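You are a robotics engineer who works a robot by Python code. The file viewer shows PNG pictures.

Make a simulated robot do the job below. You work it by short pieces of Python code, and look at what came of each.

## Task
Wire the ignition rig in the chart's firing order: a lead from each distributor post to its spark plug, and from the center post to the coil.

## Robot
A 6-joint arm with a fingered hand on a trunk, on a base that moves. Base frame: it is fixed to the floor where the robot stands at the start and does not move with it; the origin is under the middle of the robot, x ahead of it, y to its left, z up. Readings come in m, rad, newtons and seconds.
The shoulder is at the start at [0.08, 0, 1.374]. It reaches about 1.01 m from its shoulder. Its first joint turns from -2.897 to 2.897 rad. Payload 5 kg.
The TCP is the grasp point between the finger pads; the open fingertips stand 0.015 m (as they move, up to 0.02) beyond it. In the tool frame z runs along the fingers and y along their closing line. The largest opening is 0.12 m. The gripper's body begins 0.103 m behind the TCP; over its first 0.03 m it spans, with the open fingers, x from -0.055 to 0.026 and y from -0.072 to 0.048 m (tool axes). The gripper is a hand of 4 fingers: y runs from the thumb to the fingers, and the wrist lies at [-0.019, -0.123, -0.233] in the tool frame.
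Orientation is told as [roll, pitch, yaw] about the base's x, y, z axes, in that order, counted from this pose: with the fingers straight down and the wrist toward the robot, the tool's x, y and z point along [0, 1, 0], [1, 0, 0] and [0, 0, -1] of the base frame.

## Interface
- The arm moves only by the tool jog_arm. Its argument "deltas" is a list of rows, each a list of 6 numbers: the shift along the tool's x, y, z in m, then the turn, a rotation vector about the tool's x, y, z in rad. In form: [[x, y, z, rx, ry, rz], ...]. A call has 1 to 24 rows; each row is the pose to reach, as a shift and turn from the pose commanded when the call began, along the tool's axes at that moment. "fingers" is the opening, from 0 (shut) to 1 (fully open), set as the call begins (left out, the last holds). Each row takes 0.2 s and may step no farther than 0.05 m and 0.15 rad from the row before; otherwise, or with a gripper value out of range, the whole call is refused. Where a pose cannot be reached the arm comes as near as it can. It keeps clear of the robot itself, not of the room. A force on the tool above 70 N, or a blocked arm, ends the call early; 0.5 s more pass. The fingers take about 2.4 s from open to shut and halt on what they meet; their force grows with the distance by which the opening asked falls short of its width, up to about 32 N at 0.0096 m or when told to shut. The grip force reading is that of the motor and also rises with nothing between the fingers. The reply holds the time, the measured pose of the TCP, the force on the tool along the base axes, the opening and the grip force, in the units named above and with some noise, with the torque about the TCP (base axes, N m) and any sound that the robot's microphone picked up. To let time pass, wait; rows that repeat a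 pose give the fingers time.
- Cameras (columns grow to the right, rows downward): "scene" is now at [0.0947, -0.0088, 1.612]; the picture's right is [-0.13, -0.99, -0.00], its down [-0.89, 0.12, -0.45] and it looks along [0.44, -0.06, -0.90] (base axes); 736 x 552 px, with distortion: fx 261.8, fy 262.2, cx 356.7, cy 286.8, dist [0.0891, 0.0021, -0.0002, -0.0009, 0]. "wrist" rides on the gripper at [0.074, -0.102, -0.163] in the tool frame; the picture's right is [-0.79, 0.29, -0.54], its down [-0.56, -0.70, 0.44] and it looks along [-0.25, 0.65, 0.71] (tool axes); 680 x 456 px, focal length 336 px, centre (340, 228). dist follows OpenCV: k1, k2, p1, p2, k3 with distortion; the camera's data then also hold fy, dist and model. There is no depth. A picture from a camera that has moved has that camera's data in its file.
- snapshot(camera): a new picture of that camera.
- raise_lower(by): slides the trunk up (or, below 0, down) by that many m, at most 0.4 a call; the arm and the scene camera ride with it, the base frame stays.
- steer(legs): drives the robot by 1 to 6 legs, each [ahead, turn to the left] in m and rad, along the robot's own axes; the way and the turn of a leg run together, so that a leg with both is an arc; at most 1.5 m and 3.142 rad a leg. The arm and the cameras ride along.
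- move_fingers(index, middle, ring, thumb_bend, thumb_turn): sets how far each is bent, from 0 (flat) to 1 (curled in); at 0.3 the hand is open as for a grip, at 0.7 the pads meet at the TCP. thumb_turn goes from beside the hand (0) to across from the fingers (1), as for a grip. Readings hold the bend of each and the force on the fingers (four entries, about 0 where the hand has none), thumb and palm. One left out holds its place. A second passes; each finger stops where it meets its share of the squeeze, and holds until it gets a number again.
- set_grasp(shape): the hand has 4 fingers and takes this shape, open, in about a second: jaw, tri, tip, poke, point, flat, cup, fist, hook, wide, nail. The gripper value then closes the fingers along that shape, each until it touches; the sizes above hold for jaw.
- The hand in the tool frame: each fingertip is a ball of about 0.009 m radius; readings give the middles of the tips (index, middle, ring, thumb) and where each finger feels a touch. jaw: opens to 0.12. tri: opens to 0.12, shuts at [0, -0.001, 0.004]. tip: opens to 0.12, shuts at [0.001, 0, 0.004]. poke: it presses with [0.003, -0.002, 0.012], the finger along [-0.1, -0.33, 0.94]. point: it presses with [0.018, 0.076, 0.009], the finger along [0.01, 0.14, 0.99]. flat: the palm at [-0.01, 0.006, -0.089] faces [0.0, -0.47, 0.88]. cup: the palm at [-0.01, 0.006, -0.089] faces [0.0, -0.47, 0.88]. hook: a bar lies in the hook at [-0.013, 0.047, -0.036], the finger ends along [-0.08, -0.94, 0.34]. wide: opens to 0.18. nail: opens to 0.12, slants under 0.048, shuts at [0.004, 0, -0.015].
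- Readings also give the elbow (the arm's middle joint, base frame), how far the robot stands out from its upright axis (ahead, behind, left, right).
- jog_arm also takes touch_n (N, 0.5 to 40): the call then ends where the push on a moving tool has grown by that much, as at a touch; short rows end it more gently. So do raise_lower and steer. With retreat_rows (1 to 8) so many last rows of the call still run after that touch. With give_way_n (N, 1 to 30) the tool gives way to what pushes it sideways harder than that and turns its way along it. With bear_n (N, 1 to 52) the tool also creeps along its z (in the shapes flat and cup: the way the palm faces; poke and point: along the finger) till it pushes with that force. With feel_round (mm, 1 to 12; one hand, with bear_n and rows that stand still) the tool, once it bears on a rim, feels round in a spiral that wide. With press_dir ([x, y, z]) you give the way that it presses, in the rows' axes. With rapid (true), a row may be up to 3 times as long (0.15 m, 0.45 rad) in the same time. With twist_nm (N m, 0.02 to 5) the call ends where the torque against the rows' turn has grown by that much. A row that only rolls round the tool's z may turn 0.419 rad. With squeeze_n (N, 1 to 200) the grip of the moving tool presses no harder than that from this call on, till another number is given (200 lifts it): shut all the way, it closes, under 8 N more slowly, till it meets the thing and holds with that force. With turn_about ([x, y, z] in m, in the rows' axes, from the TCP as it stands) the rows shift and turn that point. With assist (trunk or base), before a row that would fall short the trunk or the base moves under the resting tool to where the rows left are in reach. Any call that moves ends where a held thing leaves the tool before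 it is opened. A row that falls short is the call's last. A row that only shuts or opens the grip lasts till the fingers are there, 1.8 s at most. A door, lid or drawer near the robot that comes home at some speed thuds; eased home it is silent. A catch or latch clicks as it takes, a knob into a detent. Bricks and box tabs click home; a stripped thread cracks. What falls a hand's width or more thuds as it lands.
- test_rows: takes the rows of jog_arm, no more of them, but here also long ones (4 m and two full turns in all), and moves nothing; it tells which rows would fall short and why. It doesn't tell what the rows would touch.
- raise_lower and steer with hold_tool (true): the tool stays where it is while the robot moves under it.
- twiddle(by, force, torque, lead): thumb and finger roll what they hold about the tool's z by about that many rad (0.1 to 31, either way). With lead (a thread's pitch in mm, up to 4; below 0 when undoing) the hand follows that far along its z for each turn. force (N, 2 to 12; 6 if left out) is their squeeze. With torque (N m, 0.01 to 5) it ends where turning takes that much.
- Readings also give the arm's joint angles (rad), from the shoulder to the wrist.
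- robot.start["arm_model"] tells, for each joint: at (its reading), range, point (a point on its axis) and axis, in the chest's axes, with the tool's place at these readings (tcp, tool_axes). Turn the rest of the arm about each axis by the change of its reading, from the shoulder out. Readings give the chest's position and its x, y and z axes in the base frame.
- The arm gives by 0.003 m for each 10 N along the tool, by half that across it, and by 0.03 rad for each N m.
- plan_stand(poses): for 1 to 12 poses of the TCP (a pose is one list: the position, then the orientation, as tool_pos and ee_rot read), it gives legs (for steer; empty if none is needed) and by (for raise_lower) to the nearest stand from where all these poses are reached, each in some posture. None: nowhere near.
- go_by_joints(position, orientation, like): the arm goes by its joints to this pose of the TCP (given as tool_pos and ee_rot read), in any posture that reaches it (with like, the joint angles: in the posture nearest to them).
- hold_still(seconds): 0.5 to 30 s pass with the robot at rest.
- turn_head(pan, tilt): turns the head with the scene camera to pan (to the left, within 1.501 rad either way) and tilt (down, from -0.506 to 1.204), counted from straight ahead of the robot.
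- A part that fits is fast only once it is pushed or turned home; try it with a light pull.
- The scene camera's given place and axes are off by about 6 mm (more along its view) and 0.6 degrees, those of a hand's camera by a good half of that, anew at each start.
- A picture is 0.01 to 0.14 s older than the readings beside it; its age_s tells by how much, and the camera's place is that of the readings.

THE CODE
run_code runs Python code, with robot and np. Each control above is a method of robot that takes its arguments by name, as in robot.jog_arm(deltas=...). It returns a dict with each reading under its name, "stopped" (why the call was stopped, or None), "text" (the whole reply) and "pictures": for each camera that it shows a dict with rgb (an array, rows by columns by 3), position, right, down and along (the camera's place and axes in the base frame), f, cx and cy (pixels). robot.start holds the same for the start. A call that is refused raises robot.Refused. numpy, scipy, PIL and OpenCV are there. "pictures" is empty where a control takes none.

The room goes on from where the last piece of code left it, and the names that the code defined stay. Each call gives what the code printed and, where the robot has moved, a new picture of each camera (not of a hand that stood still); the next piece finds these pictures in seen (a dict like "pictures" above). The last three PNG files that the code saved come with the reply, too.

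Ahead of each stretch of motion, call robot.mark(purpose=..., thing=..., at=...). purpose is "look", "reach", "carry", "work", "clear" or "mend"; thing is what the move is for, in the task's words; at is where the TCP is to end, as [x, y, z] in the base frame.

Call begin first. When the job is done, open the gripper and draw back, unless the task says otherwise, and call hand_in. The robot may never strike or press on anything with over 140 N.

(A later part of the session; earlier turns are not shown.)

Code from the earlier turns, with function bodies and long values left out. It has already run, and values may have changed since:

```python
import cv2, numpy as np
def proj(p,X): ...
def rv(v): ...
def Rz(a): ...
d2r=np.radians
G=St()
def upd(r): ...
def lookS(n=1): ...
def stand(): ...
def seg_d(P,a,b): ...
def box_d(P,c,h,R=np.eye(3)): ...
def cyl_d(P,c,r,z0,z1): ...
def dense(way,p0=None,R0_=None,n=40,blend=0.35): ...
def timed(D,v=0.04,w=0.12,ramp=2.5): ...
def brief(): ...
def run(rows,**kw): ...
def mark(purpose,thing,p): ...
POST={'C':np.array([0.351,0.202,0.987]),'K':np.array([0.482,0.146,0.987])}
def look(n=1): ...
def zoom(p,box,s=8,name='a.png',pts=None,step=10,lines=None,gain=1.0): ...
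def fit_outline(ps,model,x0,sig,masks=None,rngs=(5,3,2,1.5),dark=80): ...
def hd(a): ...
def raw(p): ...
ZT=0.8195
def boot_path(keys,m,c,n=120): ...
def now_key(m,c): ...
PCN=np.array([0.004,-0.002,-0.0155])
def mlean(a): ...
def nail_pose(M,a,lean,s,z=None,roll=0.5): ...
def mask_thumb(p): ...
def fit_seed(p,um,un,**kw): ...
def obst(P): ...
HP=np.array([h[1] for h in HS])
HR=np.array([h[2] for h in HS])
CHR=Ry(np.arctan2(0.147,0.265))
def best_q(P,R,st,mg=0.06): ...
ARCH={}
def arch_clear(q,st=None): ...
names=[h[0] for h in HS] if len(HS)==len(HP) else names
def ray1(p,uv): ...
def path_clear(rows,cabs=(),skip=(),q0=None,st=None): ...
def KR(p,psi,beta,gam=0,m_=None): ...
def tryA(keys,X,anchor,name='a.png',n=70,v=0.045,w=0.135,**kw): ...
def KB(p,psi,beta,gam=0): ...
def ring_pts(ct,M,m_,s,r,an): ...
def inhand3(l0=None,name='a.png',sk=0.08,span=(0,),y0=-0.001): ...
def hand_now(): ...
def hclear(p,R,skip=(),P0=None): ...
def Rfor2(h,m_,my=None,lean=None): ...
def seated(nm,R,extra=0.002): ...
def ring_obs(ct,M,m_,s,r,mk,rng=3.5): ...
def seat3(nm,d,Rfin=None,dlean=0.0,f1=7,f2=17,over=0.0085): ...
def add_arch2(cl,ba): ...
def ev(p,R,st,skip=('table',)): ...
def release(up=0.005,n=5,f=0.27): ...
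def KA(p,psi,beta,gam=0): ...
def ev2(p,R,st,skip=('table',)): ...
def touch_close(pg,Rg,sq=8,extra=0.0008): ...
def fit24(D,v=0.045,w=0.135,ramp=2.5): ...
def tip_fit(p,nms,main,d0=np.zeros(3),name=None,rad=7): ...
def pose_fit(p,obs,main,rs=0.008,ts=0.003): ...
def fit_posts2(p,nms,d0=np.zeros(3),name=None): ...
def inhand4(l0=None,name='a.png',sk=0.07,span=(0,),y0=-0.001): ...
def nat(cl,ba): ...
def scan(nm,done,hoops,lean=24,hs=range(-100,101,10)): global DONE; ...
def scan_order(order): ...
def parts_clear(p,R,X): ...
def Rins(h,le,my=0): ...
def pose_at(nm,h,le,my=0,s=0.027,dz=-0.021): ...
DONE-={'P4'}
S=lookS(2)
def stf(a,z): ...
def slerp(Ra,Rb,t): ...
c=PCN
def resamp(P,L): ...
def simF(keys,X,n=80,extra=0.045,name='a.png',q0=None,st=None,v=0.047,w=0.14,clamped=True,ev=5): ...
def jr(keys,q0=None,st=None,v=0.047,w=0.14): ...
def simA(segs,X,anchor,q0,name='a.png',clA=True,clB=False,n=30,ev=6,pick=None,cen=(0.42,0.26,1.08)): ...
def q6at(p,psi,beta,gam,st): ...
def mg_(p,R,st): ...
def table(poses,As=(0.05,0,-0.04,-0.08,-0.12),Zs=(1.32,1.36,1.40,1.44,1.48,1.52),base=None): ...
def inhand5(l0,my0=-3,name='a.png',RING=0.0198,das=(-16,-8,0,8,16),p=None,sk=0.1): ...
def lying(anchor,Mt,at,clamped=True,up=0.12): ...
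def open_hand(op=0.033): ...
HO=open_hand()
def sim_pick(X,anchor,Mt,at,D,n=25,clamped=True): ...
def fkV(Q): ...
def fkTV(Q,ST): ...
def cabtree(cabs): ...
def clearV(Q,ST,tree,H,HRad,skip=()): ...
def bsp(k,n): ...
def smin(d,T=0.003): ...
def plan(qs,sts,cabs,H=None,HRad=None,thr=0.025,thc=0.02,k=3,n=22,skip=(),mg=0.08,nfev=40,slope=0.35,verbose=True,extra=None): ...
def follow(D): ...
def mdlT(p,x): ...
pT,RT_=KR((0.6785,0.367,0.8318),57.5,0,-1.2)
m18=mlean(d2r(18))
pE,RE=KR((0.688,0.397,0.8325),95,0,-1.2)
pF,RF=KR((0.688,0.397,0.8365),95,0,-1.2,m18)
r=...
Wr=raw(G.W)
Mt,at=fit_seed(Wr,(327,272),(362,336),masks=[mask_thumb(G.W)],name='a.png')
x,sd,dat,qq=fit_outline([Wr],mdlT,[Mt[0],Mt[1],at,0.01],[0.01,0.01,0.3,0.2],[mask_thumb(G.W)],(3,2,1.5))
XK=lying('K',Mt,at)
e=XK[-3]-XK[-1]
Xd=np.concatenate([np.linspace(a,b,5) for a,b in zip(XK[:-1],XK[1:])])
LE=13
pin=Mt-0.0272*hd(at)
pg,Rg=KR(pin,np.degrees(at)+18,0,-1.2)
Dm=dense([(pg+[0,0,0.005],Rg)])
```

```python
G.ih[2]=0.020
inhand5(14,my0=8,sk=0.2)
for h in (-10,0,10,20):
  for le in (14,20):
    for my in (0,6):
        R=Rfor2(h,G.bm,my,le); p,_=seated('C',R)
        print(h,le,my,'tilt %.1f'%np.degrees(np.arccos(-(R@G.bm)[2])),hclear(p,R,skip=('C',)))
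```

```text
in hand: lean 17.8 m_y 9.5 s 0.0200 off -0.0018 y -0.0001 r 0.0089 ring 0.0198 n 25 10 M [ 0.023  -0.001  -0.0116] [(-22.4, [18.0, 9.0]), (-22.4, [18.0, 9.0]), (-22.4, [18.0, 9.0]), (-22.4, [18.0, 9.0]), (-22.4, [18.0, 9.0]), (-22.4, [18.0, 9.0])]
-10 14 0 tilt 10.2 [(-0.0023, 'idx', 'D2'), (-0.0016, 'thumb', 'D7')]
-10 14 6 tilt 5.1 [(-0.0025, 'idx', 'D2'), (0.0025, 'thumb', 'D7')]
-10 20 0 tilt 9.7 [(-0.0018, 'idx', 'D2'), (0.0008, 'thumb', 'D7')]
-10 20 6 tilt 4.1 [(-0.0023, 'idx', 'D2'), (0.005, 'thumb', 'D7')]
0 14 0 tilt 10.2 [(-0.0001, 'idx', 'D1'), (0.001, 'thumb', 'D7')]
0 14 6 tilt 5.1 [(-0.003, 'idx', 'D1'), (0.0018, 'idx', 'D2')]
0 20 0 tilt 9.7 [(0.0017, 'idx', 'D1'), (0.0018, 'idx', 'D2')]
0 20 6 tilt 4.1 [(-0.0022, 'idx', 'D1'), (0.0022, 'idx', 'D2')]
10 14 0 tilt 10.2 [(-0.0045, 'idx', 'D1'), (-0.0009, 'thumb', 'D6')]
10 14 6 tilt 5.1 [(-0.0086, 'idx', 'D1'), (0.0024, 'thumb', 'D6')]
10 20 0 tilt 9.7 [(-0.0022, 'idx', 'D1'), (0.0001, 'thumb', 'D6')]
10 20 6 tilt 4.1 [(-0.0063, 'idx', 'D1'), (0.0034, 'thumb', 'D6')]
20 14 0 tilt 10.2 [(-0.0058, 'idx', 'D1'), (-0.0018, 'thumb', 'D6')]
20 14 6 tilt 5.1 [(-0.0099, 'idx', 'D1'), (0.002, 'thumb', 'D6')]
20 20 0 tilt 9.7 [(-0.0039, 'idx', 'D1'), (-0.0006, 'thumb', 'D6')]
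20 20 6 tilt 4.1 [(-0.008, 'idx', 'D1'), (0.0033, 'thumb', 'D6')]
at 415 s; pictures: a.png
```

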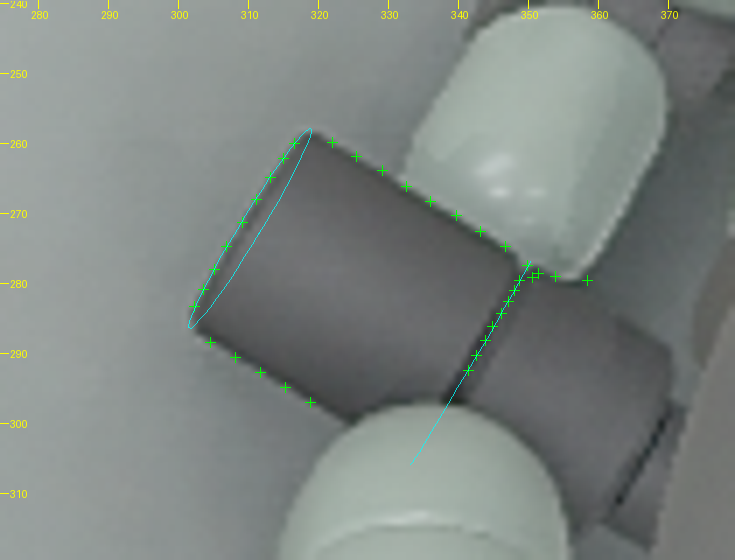

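```python
mw=G.R@G.bm; mw[2]=0; mw/=np.linalg.norm(mw); p0=G.p.copy(); R0_=G.R.copy()
p1=p0-mw*0.008
r=run([(p0,R0_),(p0-mw*0.002+[0,0,0.0005],R0_),(p0-mw*0.006+[0,0,0.0005],R0_),(p1,R0_)],fingers=0.2)
r=run([(p1-[0,0,0.0004],R0_)]*3,fingers=0.0,squeeze_n=8); print(r['finger forces'])
look(1)
G.ih[2]=0.027
inhand5(13,my0=6,sk=0.2)
```

```text
t 416.5 p [0.6799 0.3819 0.8137] F [0.7 0.8 1.1] w 0.0252 grip 0.1 stop None {'touch': [[-0.0006, 0.0168, -0.0072], None, None, None]}
t 417.8 p [0.68   0.3793 0.8141] F [ 0.3 -0.3  1.9] w 0.0141 grip 8.1 stop None {'touch': [[0.0039, 0.0097, -0.0126], None, None, [0.0018, -0.0093, -0.0167]]}
[5.9, 0.1, 0.0, 0.1, 4.7, 0.1]
in hand: lean 12.8 m_y 9.1 s 0.0221 off -0.0008 y 0.0000 r 0.0089 ring 0.0197 n 27 10 M [ 0.0252  0.0006 -0.0125] [(-23.4, [13.0, 9.0]), (-23.4, [13.0, 9.0]), (-23.4, [13.0, 9.0]), (-23.4, [13.0, 9.0]), (-23.3, [13.0, 9.0]), (-17.5, [2.0, 2.0])]
at 418 s; pictures: scene, wrist, a.png
```

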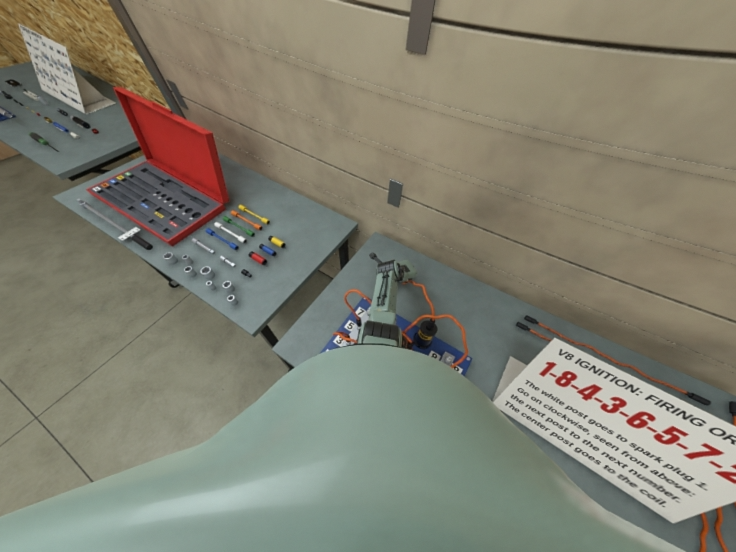

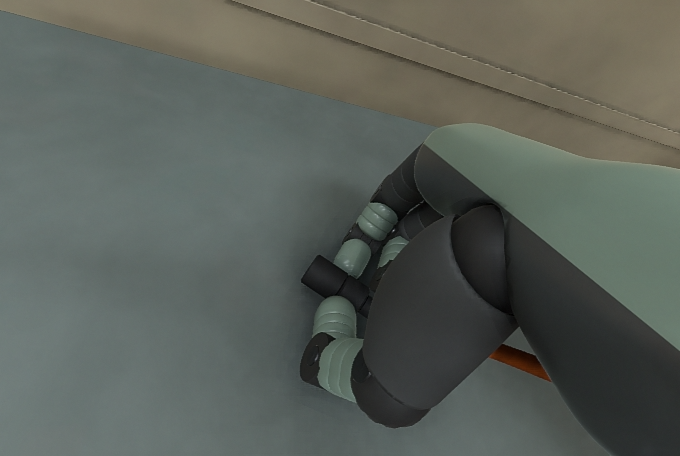

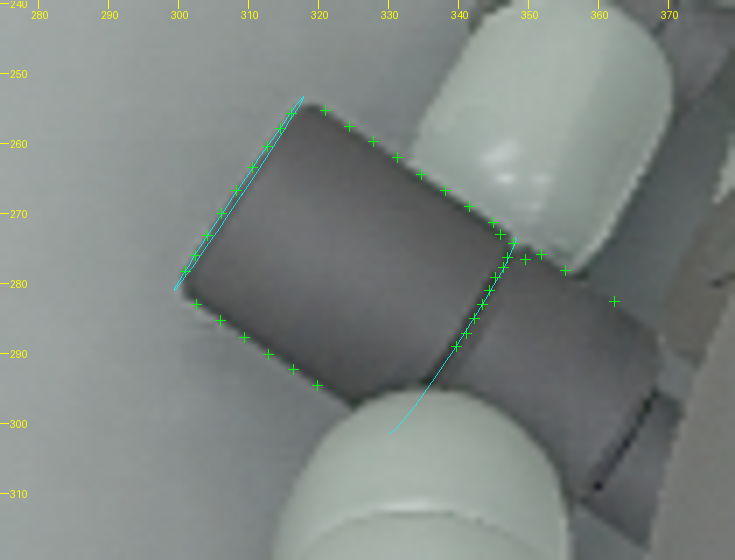

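```python
m=mlean(d2r(13)); BK=-0.253; sh=np.r_[BK*np.cos(stand()[2]),BK*np.sin(stand()[2]),0]
XK=lying('K',G.p+G.R@G.bM,np.arctan2(*(G.R@G.bm)[[1,0]]))
K1=[now_key(m,c),KB((0.675,0.375,0.96),68,0,0),KB((0.65,0.365,1.14),75,0,6),KB((0.615,0.35,1.275),92,6,18)]
D1=boot_path(K1,m,c,n=300)
Dd=[(D1[-1][0]+sh*t,D1[-1][1]) for t in np.linspace(0,1,30)]
kd=(K1[-1][0]+sh,)+tuple(K1[-1][1:]); Cp=POST['C']
K2=[kd,KB((0.35,0.215,1.245),130,36,20),KB((0.31,0.203,1.17),165,70,14),KB((0.312,0.203,1.095),175,86,6),KB(Cp+[0,0,0.048],178,92,2)]
D2=boot_path(K2,m,c,n=300)
D3=[(D2[-1][0]-[0,0,z],D2[-1][1]) for z in np.linspace(0,0.044,20)]
stB=stf(BK,stand()[3])
O,q_=simA([(D1,stand()),(Dd,None),(D2+D3,stB)],XK,'K',G.q,ev=3,pick=(29,34,39,50,69),cen=(0.44,0.2,1.12))
```

```text
rows 13 clear (0.039, 'fore', 'D3', 0) joint margin 0.35 max step 0.18 end q [ 0.13  0.47  2.14 -0.15 -1.65  0.23]
   P6D4 hand [0.1546, 'flange'] 0 arm 0.06 0
   P3D3 hand [0.1229, 'flange'] 2 arm -0.022 1
   P5D5 hand [0.1015, 'flange'] 1 arm -0.033 1
   q2 min 0.40 q3 0.80..2.14 q6 min -1.65 q7 0.23..1.14
rows 20 clear (0.001, 'idx', 'D1', 19) joint margin 0.05 max step 0.28 end q [ 0.27 -0.14  1.69  1.24 -0.45 -2.73]
   P6D4 hand [0.0332, 'thumb'] 17 arm 0.186 17
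   P3D3 hand [0.0244, 'idx'] 18 arm 0.229 18
   P5D5 hand [0.0199, 'thumb'] 17 arm 0.202 19
   q2 min -0.17 q3 1.69..2.31 q6 min -1.65 q7 -2.73..0.20
[0.678 0.378 0.83 ] dist 0.333 dir [-0.46 -0.28 -0.85] mom 1.7 F 164 gap -0.000 palm top 1.043
[0.678 0.377 0.877] dist 0.310 dir [-0.46 -0.28 -0.84] mom -0.1 F 29 gap -0.000 palm top 1.063
[0.676 0.376 0.923] dist 0.292 dir [-0.45 -0.28 -0.85] mom -0.7 F 57 gap -0.000 palm top 1.084
[0.674 0.375 0.97 ] dist 0.281 dir [-0.42 -0.27 -0.86] mom -0.7 F 67 gap -0.000 palm top 1.105
[0.67  0.373 1.017] dist 0.275 dir [-0.39 -0.27 -0.88] mom -0.4 F 62 gap -0.000 ring top 1.127
[0.664 0.37  1.063] dist 0.275 dir [-0.46 -0.28 -0.84] mom -0.2 F 76 gap -0.000 ring top 1.150
[0.656 0.367 1.11 ] dist 0.282 dir [-0.59 -0.28 -0.76] mom -0.0 F 80 gap 0.000 ring top 1.172
[0.647 0.364 1.156] dist 0.295 dir [-0.7  -0.35 -0.62] mom 0.1 F 81 gap 0.006 ring top 1.191
[0.636 0.359 1.201] dist 0.314 dir [-0.78 -0.45 -0.42] mom 0.3 F 79 gap 0.012 mid top 1.212
[0.624 0.354 1.246] dist 0.337 dir [-0.79 -0.59 -0.16] mom 0.4 F 73 gap 0.014 thumb top 1.247
[0.615 0.35  1.275] dist 0.354 dir [-0.73 -0.68  0.04] mom 0.4 F 65 gap 0.013 thumb top 1.277
[0.538 0.308 1.275] dist 0.312 dir [-0.88 -0.44 -0.18] mom 0.9 F 93 gap 0.016 mid top 1.277
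[0.462 0.266 1.275] dist 0.290 dir [-0.99  0.11 -0.06] mom 1.4 F 104 gap 0.017 mid top 1.277
[0.393 0.229 1.275] dist 0.293 dir [-0.64  0.74  0.19] mom 1.5 F 103 gap 0.014 idx top 1.277
[0.382 0.225 1.271] dist 0.293 dir [-0.73  0.64  0.24] mom 1.5 F 102 gap 0.016 idx top 1.275
[0.365 0.22  1.26 ] dist 0.290 dir [-0.83  0.48  0.29] mom 1.6 F 101 gap 0.018 idx top 1.268
[0.349 0.215 1.244] dist 0.284 dir [-0.89  0.27  0.35] mom 1.6 F 101 gap 0.020 idx top 1.259
[0.329 0.209 1.222] dist 0.276 dir [-0.91  0.07  0.4 ] mom 1.6 F 101 gap 0.020 thumb top 1.248
[0.312 0.204 1.189] dist 0.261 dir [-0.9  -0.11  0.41] mom 1.6 F 102 gap 0.019 thumb top 1.233
[0.31  0.203 1.146] dist 0.235 dir [-0.92 -0.18  0.34] mom 1.6 F 106 gap 0.018 thumb top 1.218
[0.312 0.203 1.106] dist 0.211 dir [-0.96 -0.15  0.23] mom 1.7 F 110 gap 0.019 thumb top 1.205
[0.323 0.205 1.067] dist 0.184 dir [-0.99 -0.09  0.05] mom 1.7 F 115 gap 0.019 mid top 1.193
[0.343 0.208 1.033] dist 0.156 dir [-0.98 -0.   -0.19] mom 1.7 F 121 gap 0.015 mid top 1.181
[0.343 0.208 0.995] dist 0.149 dir [-0.93  0.07 -0.35] mom 1.6 F 117 gap 0.011 ring top 1.161
[0.343 0.208 0.995] dist 0.149 dir [-0.93  0.07 -0.35] mom 1.6 F 117 gap 0.011 ring top 1.161
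at 418 s; pictures: a.png
```

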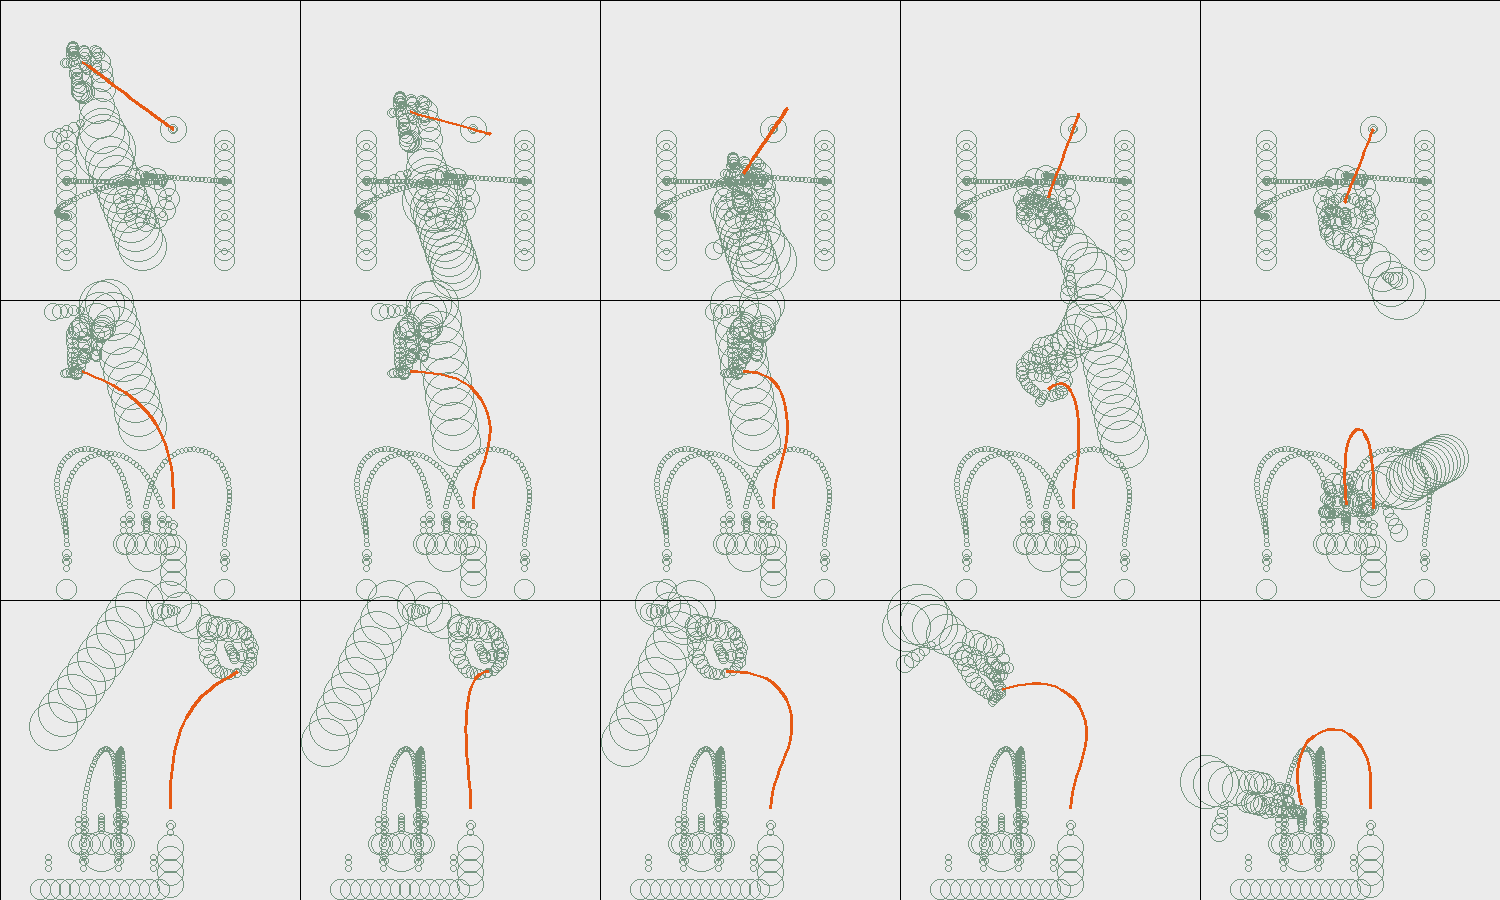

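```python
for a_ in (-0.24,-0.27):
  for z in (1.512,1.45,1.40):
    o=[]
    for le in (13,20):
        R=Rfor2(0,G.bm,2,le); p,_=seated('C',R)
        for up in (0,0.1):
            q=best_q(p+[-0.03*(up>0),0,up],R,stf(a_,z),0); o.append('-' if q is None else str(q[[1,3,4,5]].round(2)))
    print(a_,z,*o)
K1=[now_key(m,c),KB((0.702,0.388,0.94),68,0,0),KB((0.685,0.38,1.12),75,0,6),KB((0.625,0.355,1.265),92,6,18)]
cc=path_clear(fit24(boot_path(K1,m,c,n=300)),skip=('table',))
```

```text
-0.24 1.512 [-0.16  1.11 -0.49 -2.62] [-0.22  0.72 -0.65 -2.17] [-0.13  0.87 -0.6  -2.31] [-0.18  0.61 -0.8  -1.98]
-0.24 1.45 [-0.16  0.86 -0.59 -2.32] [-0.17  0.59 -0.8  -1.99] [-0.12  0.71 -0.73 -2.1 ] [-0.12  0.53 -0.97 -1.84]
-0.24 1.4 [-0.14  0.72 -0.69 -2.14] [-0.11  0.52 -0.94 -1.87] [-0.1   0.62 -0.85 -1.97] [-0.05  0.48 -1.12 -1.75]
-0.27 1.512 [-0.08  1.09 -0.47 -2.59] [-0.15  0.69 -0.64 -2.13] [-0.06  0.85 -0.58 -2.28] [-0.11  0.58 -0.79 -1.95]
-0.27 1.45 [-0.09  0.83 -0.57 -2.29] [-0.1   0.56 -0.79 -1.96] [-0.05  0.68 -0.71 -2.07] [-0.05  0.5  -0.96 -1.82]
-0.27 1.4 [-0.07  0.69 -0.68 -2.12] [-0.04  0.49 -0.93 -1.85] [-0.03  0.59 -0.83 -1.95] [ 0.02  0.46 -1.1  -1.73]
rows 13 clear (0.041, 'fore', 'D3', 0) joint margin 0.40 max step 0.14 end q [ 0.13  0.47  2.1  -0.15 -1.61  0.24]
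   P6D4 hand [0.1574, 'flange'] 0 arm 0.061 0
   P3D3 hand [0.1376, 'flange'] 0 arm -0.018 0
   P5D5 hand [0.1049, 'flange'] 0 arm -0.026 0
at 418 s; pictures: none, as the robot has not moved
```

```python
BK=-0.27
rows=fit24(boot_path(K1,m,c,n=300))
mark('carry','coil lead to the center post',D2[-1][0])
r=run(rows,fingers=0.0,squeeze_n=30)
assert not r['stopped'] and r['gripper_width']>0.005
upd(robot.steer(legs=[[BK,0]])); brief(); print(stand(),G.p+G.R@PCN)
K2=[now_key(m,c),KB((0.348,0.213,1.235),130,36,20),KB((0.313,0.204,1.165),165,68,14),KB((0.316,0.204,1.085),175,84,6)]
rows=fit24(boot_path(K2,m,c,n=300))
cc=path_clear(rows,skip=('table',))
if cc and G.r['gripper_width']>0.005:
    r=run(rows)
look(2)
try:
    inhand5(15,my0=4,sk=0.2)
except Exception as e: print('fit',e)
dC=fit_posts2(raw(G.W),['C','D6','D7','D0','D1','D2'],np.array([0.001,0,0]),name='b.png')
lookS(1); zoom(G.S,(340,190,490,320),7,'c.png')
```

```text
t 420.9 p [0.6322 0.3533 1.2488] F [ 0.6 -1.5  0.2] w 0.0086 grip 13.7 stop None {'touch': [[0.0049, 0.0074, -0.0151], None, None, [0.0009, -0.0095, -0.0166]]}
t 423.1 p [0.3972 0.2245 1.2487] F [ 0.1  0.1 -0.4] w 0.0085 grip 13.6 stop None {'touch': [[0.0046, 0.0067, -0.0156], None, None, [0.0031, -0.0093, -0.0166]]}
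(np.float64(-0.2636981939420651), np.float64(-0.03276511119610296), np.float64(0.49889969972586734), np.float64(1.5116)) [0.3903 0.2261 1.2632]
rows 17 clear (0.074, 'thumb', 'D5', 16) joint margin 0.10 max step 0.21 end q [ 0.27 -0.12  2.03  0.69 -0.74 -2.03]
   P6D4 hand [0.0573, 'thumb'] 16 arm 0.207 16
   P3D3 hand [0.0571, 'idx'] 16 arm 0.266 16
   P5D5 hand [0.0468, 'idx'] 16 arm 0.246 16
t 426.9 p [0.3309 0.2056 1.0845] F [ 0.7 -0.2 -0.6] w 0.0079 grip 13.4 stop None {'touch': [[0.004, 0.007, -0.0148], None, None, [0.0013, -0.0089, -0.0176]]}
in hand: lean 11.9 m_y -7.4 s 0.0224 off -0.0026 y 0.0000 r 0.0088 ring 0.0199 n 27 9 M [ 0.0252 -0.0062 -0.0132] [(-22.7, [12.0, -7.0]), (-22.6, [12.0, -7.0]), (-22.5, [12.0, -7.0]), (-22.5, [12.0, -7.0]), (-21.9, [12.0, -7.0]), (-20.8, [12.0, -7.0])]
posts [ 0.3 -0.4 -0.3] posts shift [-0. -0.  0.] sd [0.3 0.2 0.3] n 144 med res 0.57
at 427 s; pictures: scene, wrist, a.png, b.png, c.png
```

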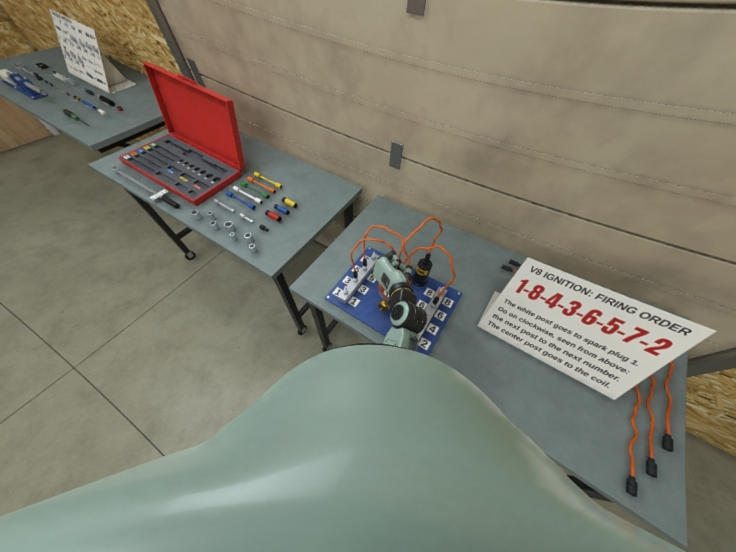

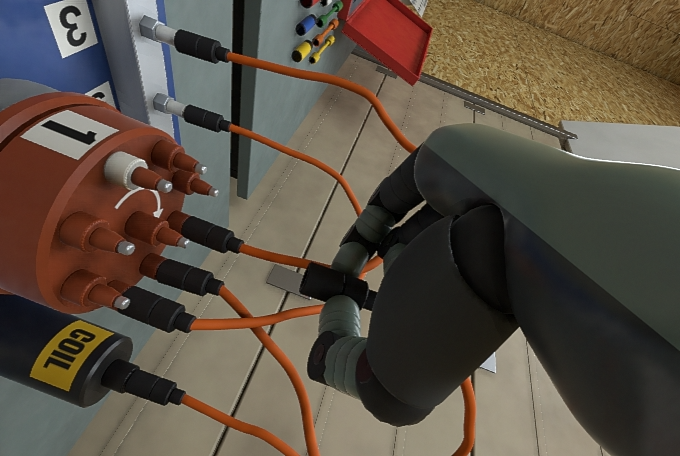

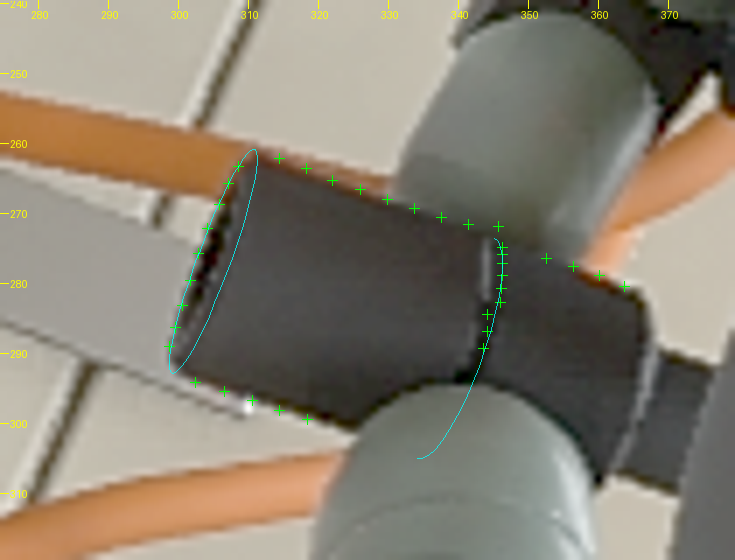

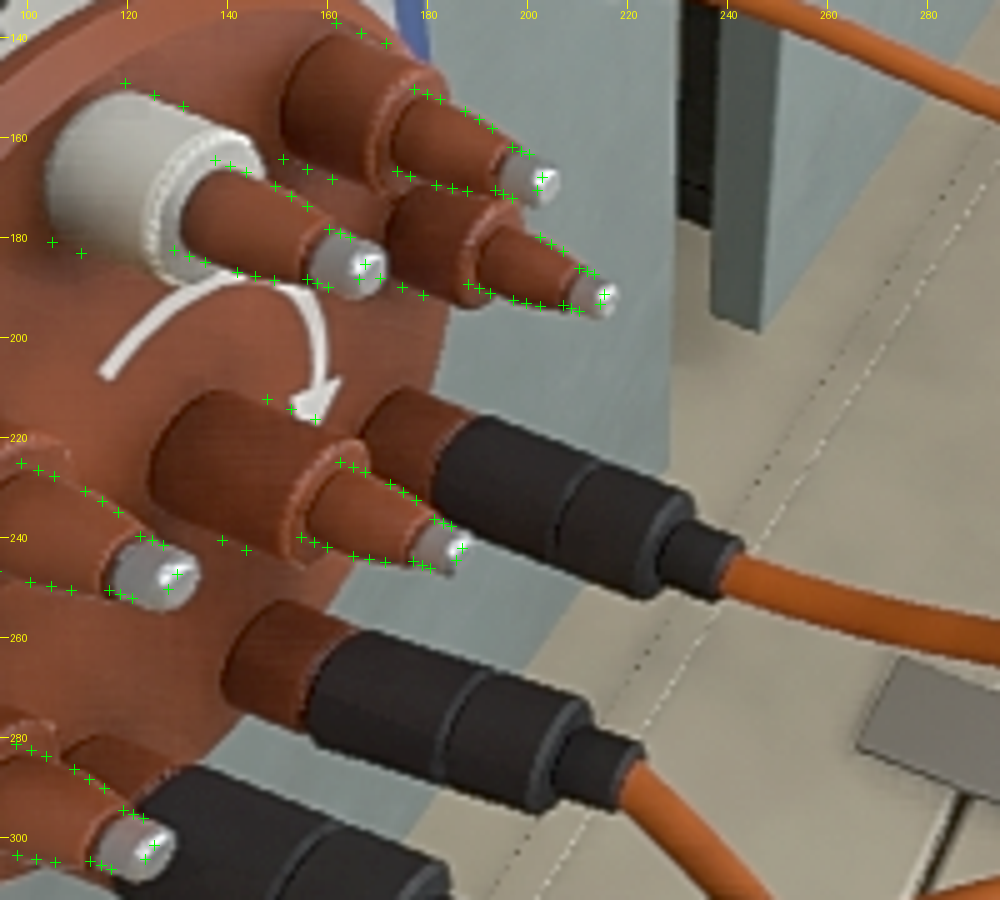

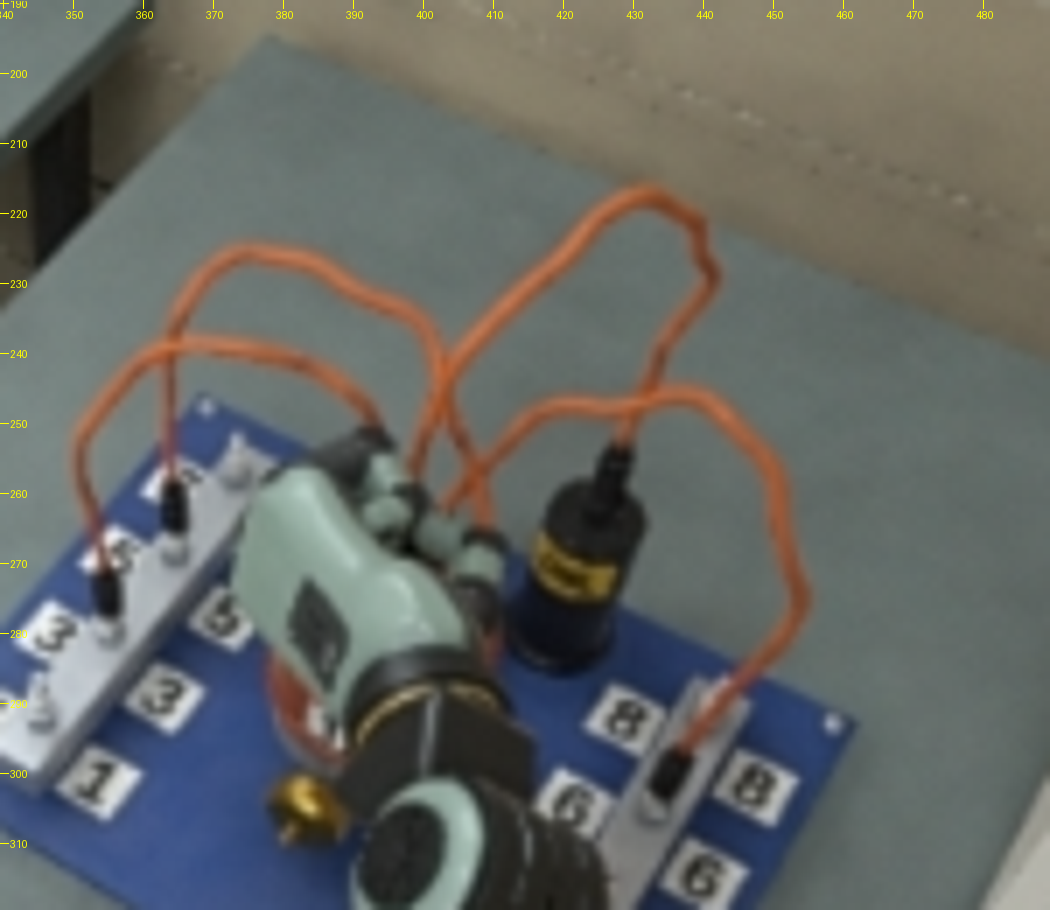

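```python
def best_att(nm,hs,tmax=9,d=np.zeros(3),n=6,cabs=None,les=None,mys=None):
    l0=np.degrees(G.ih[0]); y0=np.degrees(np.arcsin(G.bm[1])); o=[]; H=hand_now()
    cabs=list(ARCH.values()) if cabs is None else cabs; tree=cabtree(cabs)
    for h in hs:
        for le in (les or l0+np.arange(-3,tmax+0.1,3)):
            for my in (mys or y0+np.arange(-tmax,tmax+0.1,3)):
                R=Rfor2(h,G.bm,my,le); t=np.degrees(np.arccos(min(1,-(R@G.bm)[2])))
                if t>tmax+0.3: continue
                p,_=seated(nm,R); q=best_q(p+d,R,stand(),0.05)
                if q is None: continue
                hc=hclear(p,R,skip=(nm,),P0=H)[0]; cb=(tree.query(p+H@R.T)[0]-HR-0.0035).min(); ar=min(arch_clear(q).values())
                o.append((min(hc[0],0.01)+0.2*min(cb,0.01)+0.1*min(ar,0)-0.0002*t,h,round(le,1),round(my,1),round(t,1),hc,round(cb,3),ar,q.round(2)))
    o.sort(key=lambda z:-z[0])
    for z in o[:n]: print(*z[1:])
    return o
o=best_att('C',range(-15,16,3))
```

```text
3 17.9 -4.4 6.7 (0.003, 'thumb', 'D6') 0.024 0.029 [ 0.3  -0.07  1.66  1.15 -0.55 -2.51]
3 14.9 -4.4 4.2 (0.0019, 'thumb', 'D7') 0.024 0.029 [ 0.29 -0.08  1.64  1.27 -0.52 -2.66]
0 17.9 -4.4 6.7 (0.0021, 'thumb', 'D7') 0.025 0.029 [ 0.26 -0.08  1.67  1.08 -0.47 -2.44]
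0 17.9 -1.4 8.5 (0.0024, 'idx', 'D1') 0.024 0.029 [ 0.26 -0.08  1.69  0.99 -0.5  -2.4 ]
3 20.9 -7.4 8.9 (0.0024, 'thumb', 'D6') 0.024 0.029 [ 0.3  -0.07  1.67  1.12 -0.55 -2.41]
-3 17.9 -1.4 8.5 (0.0023, 'idx', 'D2') 0.025 0.029 [ 0.23 -0.09  1.69  0.89 -0.43 -2.28]
at 427 s; pictures: none, as the robot has not moved
```

```python
Rf=Rfor2(2,G.bm,-4,18)
ph=POST['C']+dC+[0,0,0.02]-Rf@G.bM
rows=timed(dense([(ph,Rf)]),v=0.018,w=0.06,ramp=1.5)
cc=path_clear(rows,skip=('table',))
r=run(rows)
look(2)
inhand5(12,my0=-7)
dC2=fit_posts2(raw(G.W),['C','D6','D7','D0','D1'],dC,name='b.png')
```

```text
rows 6 clear (0.02, 'idx', 'D3', 5) joint margin 0.12 max step 0.06 end q [ 0.28 -0.07  1.78  0.95 -0.59 -2.29]
   P6D4 hand [0.0278, 'thumb'] 5 arm 0.17 5
   P3D3 hand [0.0203, 'idx'] 5 arm 0.227 5
   P5D5 hand [0.0153, 'thumb'] 5 arm 0.201 5
t 428.6 p [0.3615 0.214  1.0297] F [ 0.1  0.3 -0.2] w 0.0081 grip 13.5 stop None {'touch': [[0.0051, 0.0069, -0.0142], None, None, [0.0022, -0.0089, -0.0151]]}
in hand: lean 13.8 m_y -7.7 s 0.0219 off -0.0007 y -0.0001 r 0.0089 ring 0.0198 n 27 8 M [ 0.0247 -0.0053 -0.011 ] [(-18.1, [14.0, -8.0]), (-18.1, [14.0, -8.0]), (-18.1, [14.0, -8.0]), (-18.1, [14.0, -8.0]), (-18.1, [14.0, -8.0]), (-18.0, [14.0, -8.0])]
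posts [-0.8  0.2  1.7] posts shift [ 0.  0. -0.] sd [0.2 0.2 0.2] n 117 med res 0.45
at 429 s; pictures: scene, wrist, a.png, b.png
```

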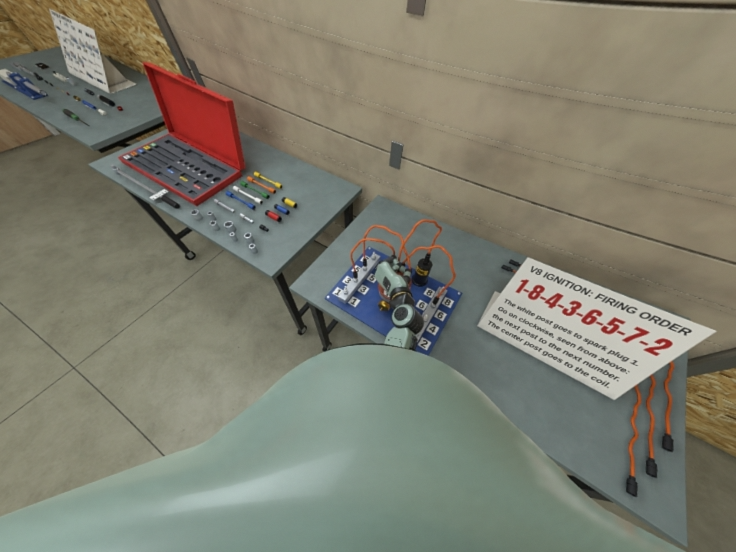

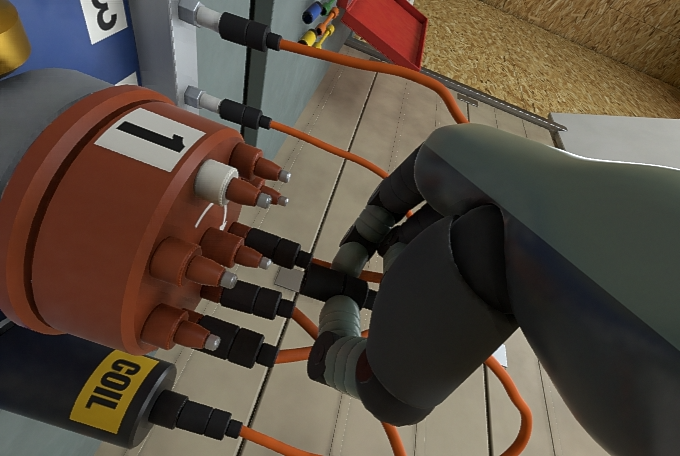

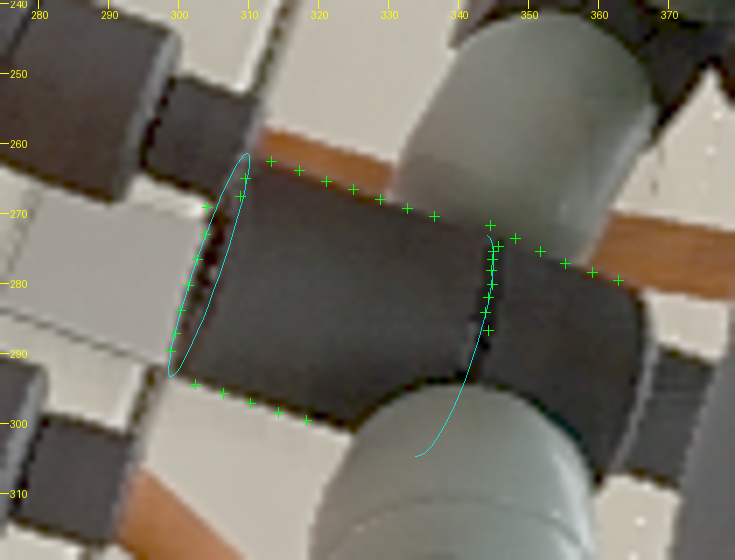

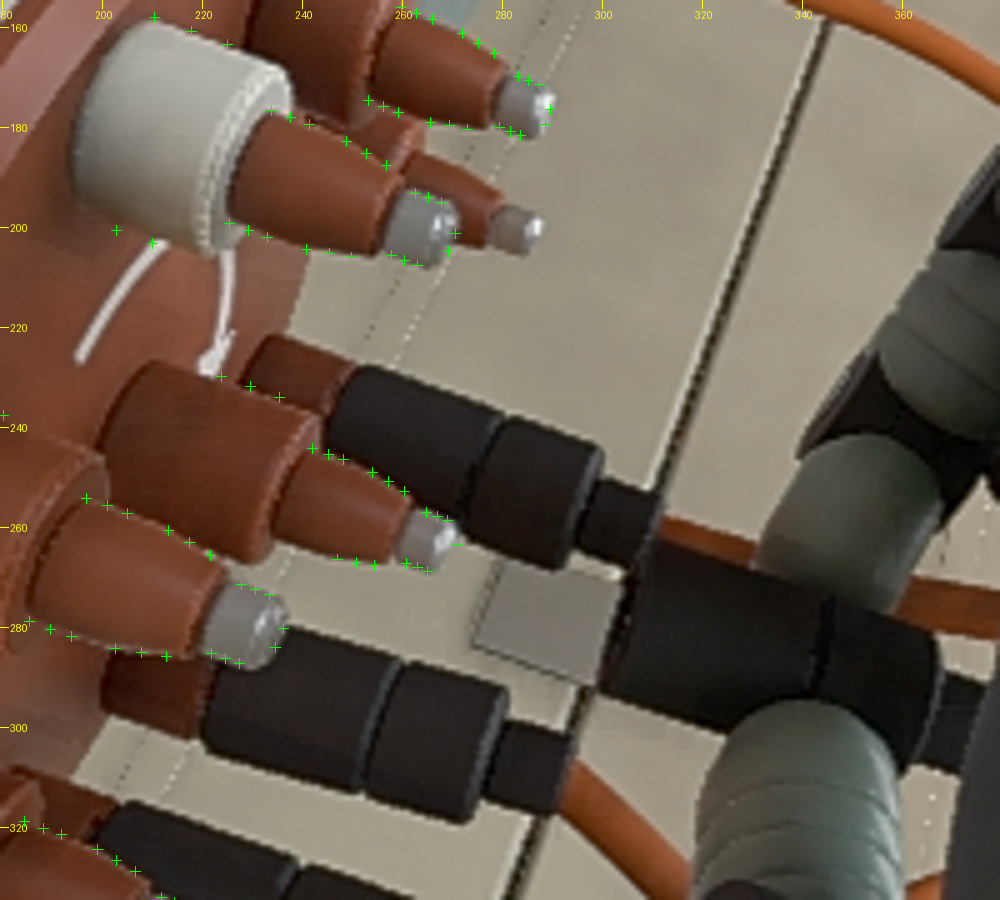

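```python
G.bM=np.array([0.025,-0.0057,-0.012]); G.ih[2]=0.022
ok=seat3('C',np.array([-0.0005,0.0001,0.001]),Rf)
print(ok)
look(1); zoom(G.W,(220,190,420,340),5,'a.png',gain=1.5)
```

```text
mouth-post [0.0005 0.0008 0.0197] tilt 5.6 turn 0.5
t 431.2 p [0.3603 0.2122 0.9999] F [-0.   3.6  4.8] w 0.0086 grip 25.6 stop None {'touch': [[0.006, 0.0082, -0.0141], None, None, [0.0018, -0.01, -0.017]]}
pinch rel [ 0.0005  0.001  -0.013 ] F [-0.   3.6  4.8]
t 433.4 p [0.3594 0.2123 0.991 ] F [-0.4  3.3 15.8] w 0.0087 grip 30.0 stop None {'touch': [[0.0043, 0.0087, -0.015], None, None, [0.0002, -0.008, -0.0168]], 'heard': 'snap'}
pinch rel [-0.0004  0.0011 -0.0219] snap [31.0, 0.1, 0.0, 0.0, 29.7, 0.2]
True
at 434 s; pictures: scene, wrist, a.png
```

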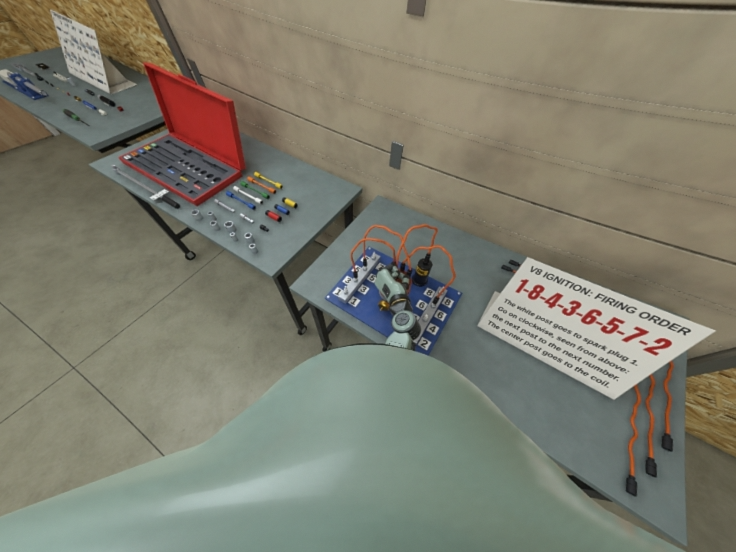

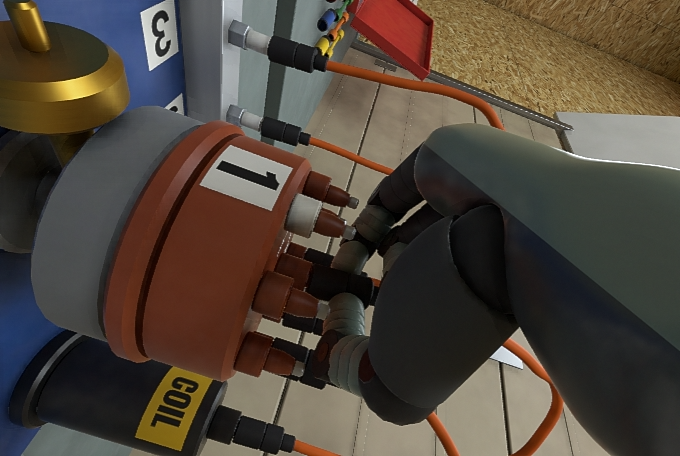

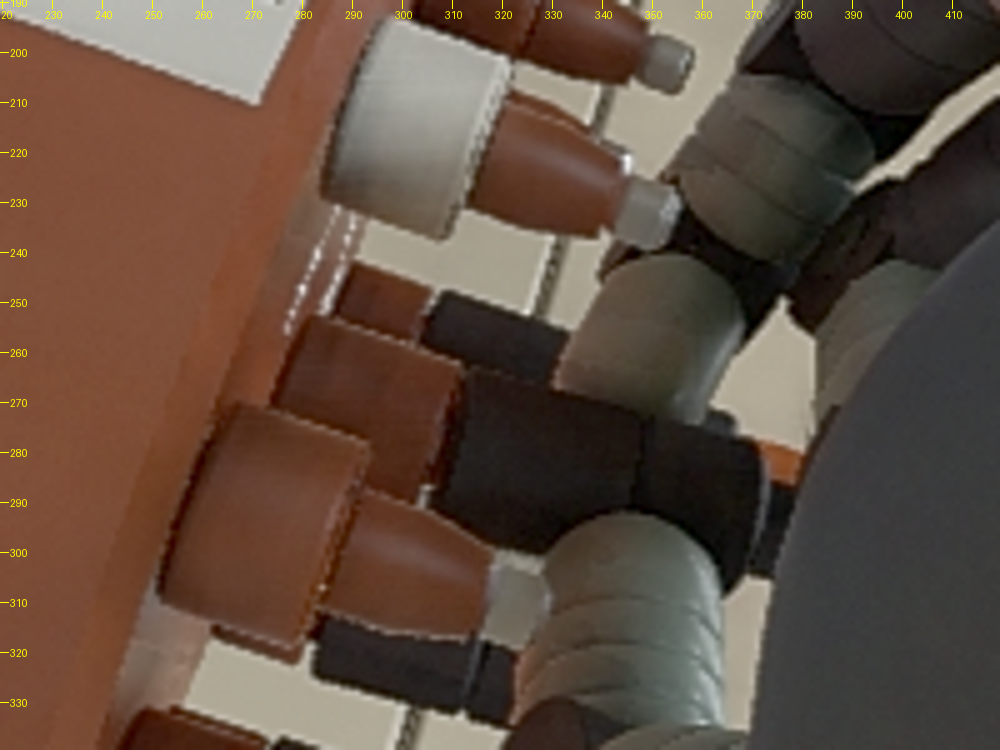

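```python
DONE.add('C'); add_arch2('K','C')
def rigid_only(P):
    o=obst(P)
    for k in DONE: 
        c_=POST[k]; o[k]=np.minimum(cyl_d(P,c_,0.0089,ZT,c_[2]+0.0135),cyl_d(P,c_,0.0055,ZT,c_[2]+0.023))
    o['chart']=box_d(P,(0.497,-0.335,0.952),(0.006,0.21,0.153),CHR)
    return o
treeA=cabtree(list(ARCH.values()))
def att(nm,h,le,my,s=0.027,rev=False,H=None,tree=None):
    H=HP if H is None else H
    R=Rins(h,le,my)
    if rev: R=rv(hd(d2r(h))*0)@R_rev(h,le,my)
    p=POST[nm]+[0,0,s-0.021]-R@PCN; P=p+H@R.T
    o=rigid_only(P); b=min((float((v-HR).min()),k,names[(v-HR).argmin()]) for k,v in o.items() if k!=nm)
    dc=(tree or treeA).query(P)[0]-HR-0.0035
    return p,R,b,(float(dc.min()),names[dc.argmin()])
def R_rev(h,le,my=0):
    z=hd(d2r(h))*np.cos(d2r(le))+np.array([0,0,-np.sin(d2r(le))]); x=hd(d2r(h))*np.sin(d2r(le))+np.array([0,0,np.cos(d2r(le))])
    return rv(z*d2r(my))@np.array([x,np.cross(z,x),z]).T
for le in (25,32,40,48):
    for my in (0,-10,-18):
        print(le,my,' '.join('%d:%.0f%s/%.0f'%(h,1e3*b[0],b[1][:2],1e3*cb[0]) for h in range(20,80,7) for _,_,b,cb in [att('P8',h,le,my)]))
print('reversed')
for le in (10,25,40):
    print(le,' '.join('%d:%.0f%s/%.0f'%(h,1e3*b[0],b[1][:2],1e3*cb[0]) for h in range(60,140,10) for _,_,b,cb in [att('P8',h,le,0,rev=True)]))
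```

```text
25 0 20:-4P6/-12 27:-10P6/-14 34:-14P6/-14 41:-11P6/-8 48:-8P6/-5 55:-7P6/0 62:-10ch/4 69:-26ch/10 76:-49ch/16
25 -10 20:-1P6/-14 27:-5P6/-8 34:-7P6/-11 41:-7P6/-11 48:-7P6/-6 55:-3P6/-1 62:-11ch/2 69:-36ch/7 76:-60ch/13
25 -18 20:1P6/-15 27:-0P6/-8 34:-2P6/-12 41:-2P6/-11 48:-2P6/-5 55:0P6/-1 62:-16ch/3 69:-41ch/7 76:-66ch/12
32 0 20:-0P6/-17 27:-5P6/-10 34:-7P6/-12 41:-9P6/-10 48:-8P6/-6 55:-4P6/-1 62:-1P6/3 69:-22ch/8 76:-42ch/15
32 -10 20:6P6/-19 27:3P6/-12 34:-0P6/-13 41:-1P6/-11 48:-2P6/-5 55:-0P6/-2 62:-5ch/2 69:-29ch/6 76:-52ch/11
32 -18 20:9P6/-20 27:7P6/-13 34:5P6/-15 41:4P6/-9 48:3P6/-6 55:4P6/-1 62:-9ch/4 69:-34ch/6 76:-58ch/11
40 0 20:8P6/-21 27:3P6/-15 34:0P6/-14 41:-3P6/-10 48:-3P6/-5 55:-2P6/-1 62:0P6/2 69:-16ch/7 76:-35ch/13
40 -10 20:15P6/-18 27:11P6/-16 34:8P6/-13 41:6P6/-11 48:4P6/-6 55:4P6/-1 62:-1ch/3 69:-23ch/5 76:-44ch/10
40 -18 20:18P6/-18 27:16P6/-15 34:13P6/-10 41:12P6/-11 48:11P6/-5 55:10P6/-0 62:-2ch/4 69:-26ch/7 76:-49ch/10
48 0 20:15P6/-13 27:11P6/-13 34:8P6/-12 41:4P6/-10 48:3P6/-5 55:1P6/-1 62:2P6/3 69:-12ch/6 76:-23ch/12
48 -10 20:24P6/-10 27:20P6/-11 34:17P6/-8 41:14P6/-9 48:12P6/-6 55:10P6/-1 62:2ch/3 69:-18ch/6 76:-38ch/8
48 -18 20:27P6/-10 27:26P6/-10 34:22P6/-7 41:20P6/-6 48:18P6/-5 55:17P6/-0 62:3ch/4 69:-19ch/8 76:-41ch/10
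reversed
10 60:-7P6/1 70:1P6/9 80:9P6/16 90:14P6/23 100:17ra/28 110:-6ch/34 120:-38ch/41 130:-56ch/47
25 60:-5P6/-4 70:2P6/5 80:8P6/14 90:14P6/21 100:19P6/26 110:16ch/33 120:-8ch/39 130:-42ch/46
40 60:-1P6/-7 70:3P6/3 80:8P6/11 90:13P6/18 100:18P6/24 110:24P6/30 120:20ch/37 130:-3ch/44
at 434 s; pictures: none, as the robot has not moved
```

```python
p0=G.p.copy(); R0_=G.R.copy(); zb=-R0_[:,2].copy(); zb[2]=0; zb/=np.linalg.norm(zb)
mark('clear','coil lead on the center post',p0+zb*0.05+[0,0,0.04])
r=run([(p0+[0,0,0.005],R0_),(p0+[0,0,0.009],R0_),(p0+[0,0,0.012],R0_),(p0+[0,0,0.013],R0_)],fingers=0.22)
print(r['finger forces'])
look(1); zoom(G.W,(220,190,420,340),4,'a.png',gain=1.5)
lookS(3); S2=G.S
zoom(S,(490,285,600,410),7,'b.png'); zoom(S2,(460,235,560,340),7,'c.png')
```

```text
t 434.8 p [0.3578 0.2118 0.9966] F [ 0.2 -1.  -0.5] w 0.0294 grip 0.1 stop None {}
[0.0, 0.1, 0.0, 0.0, 0.1, 0.1]
at 435 s; pictures: scene, wrist, a.png, b.png, c.png
```

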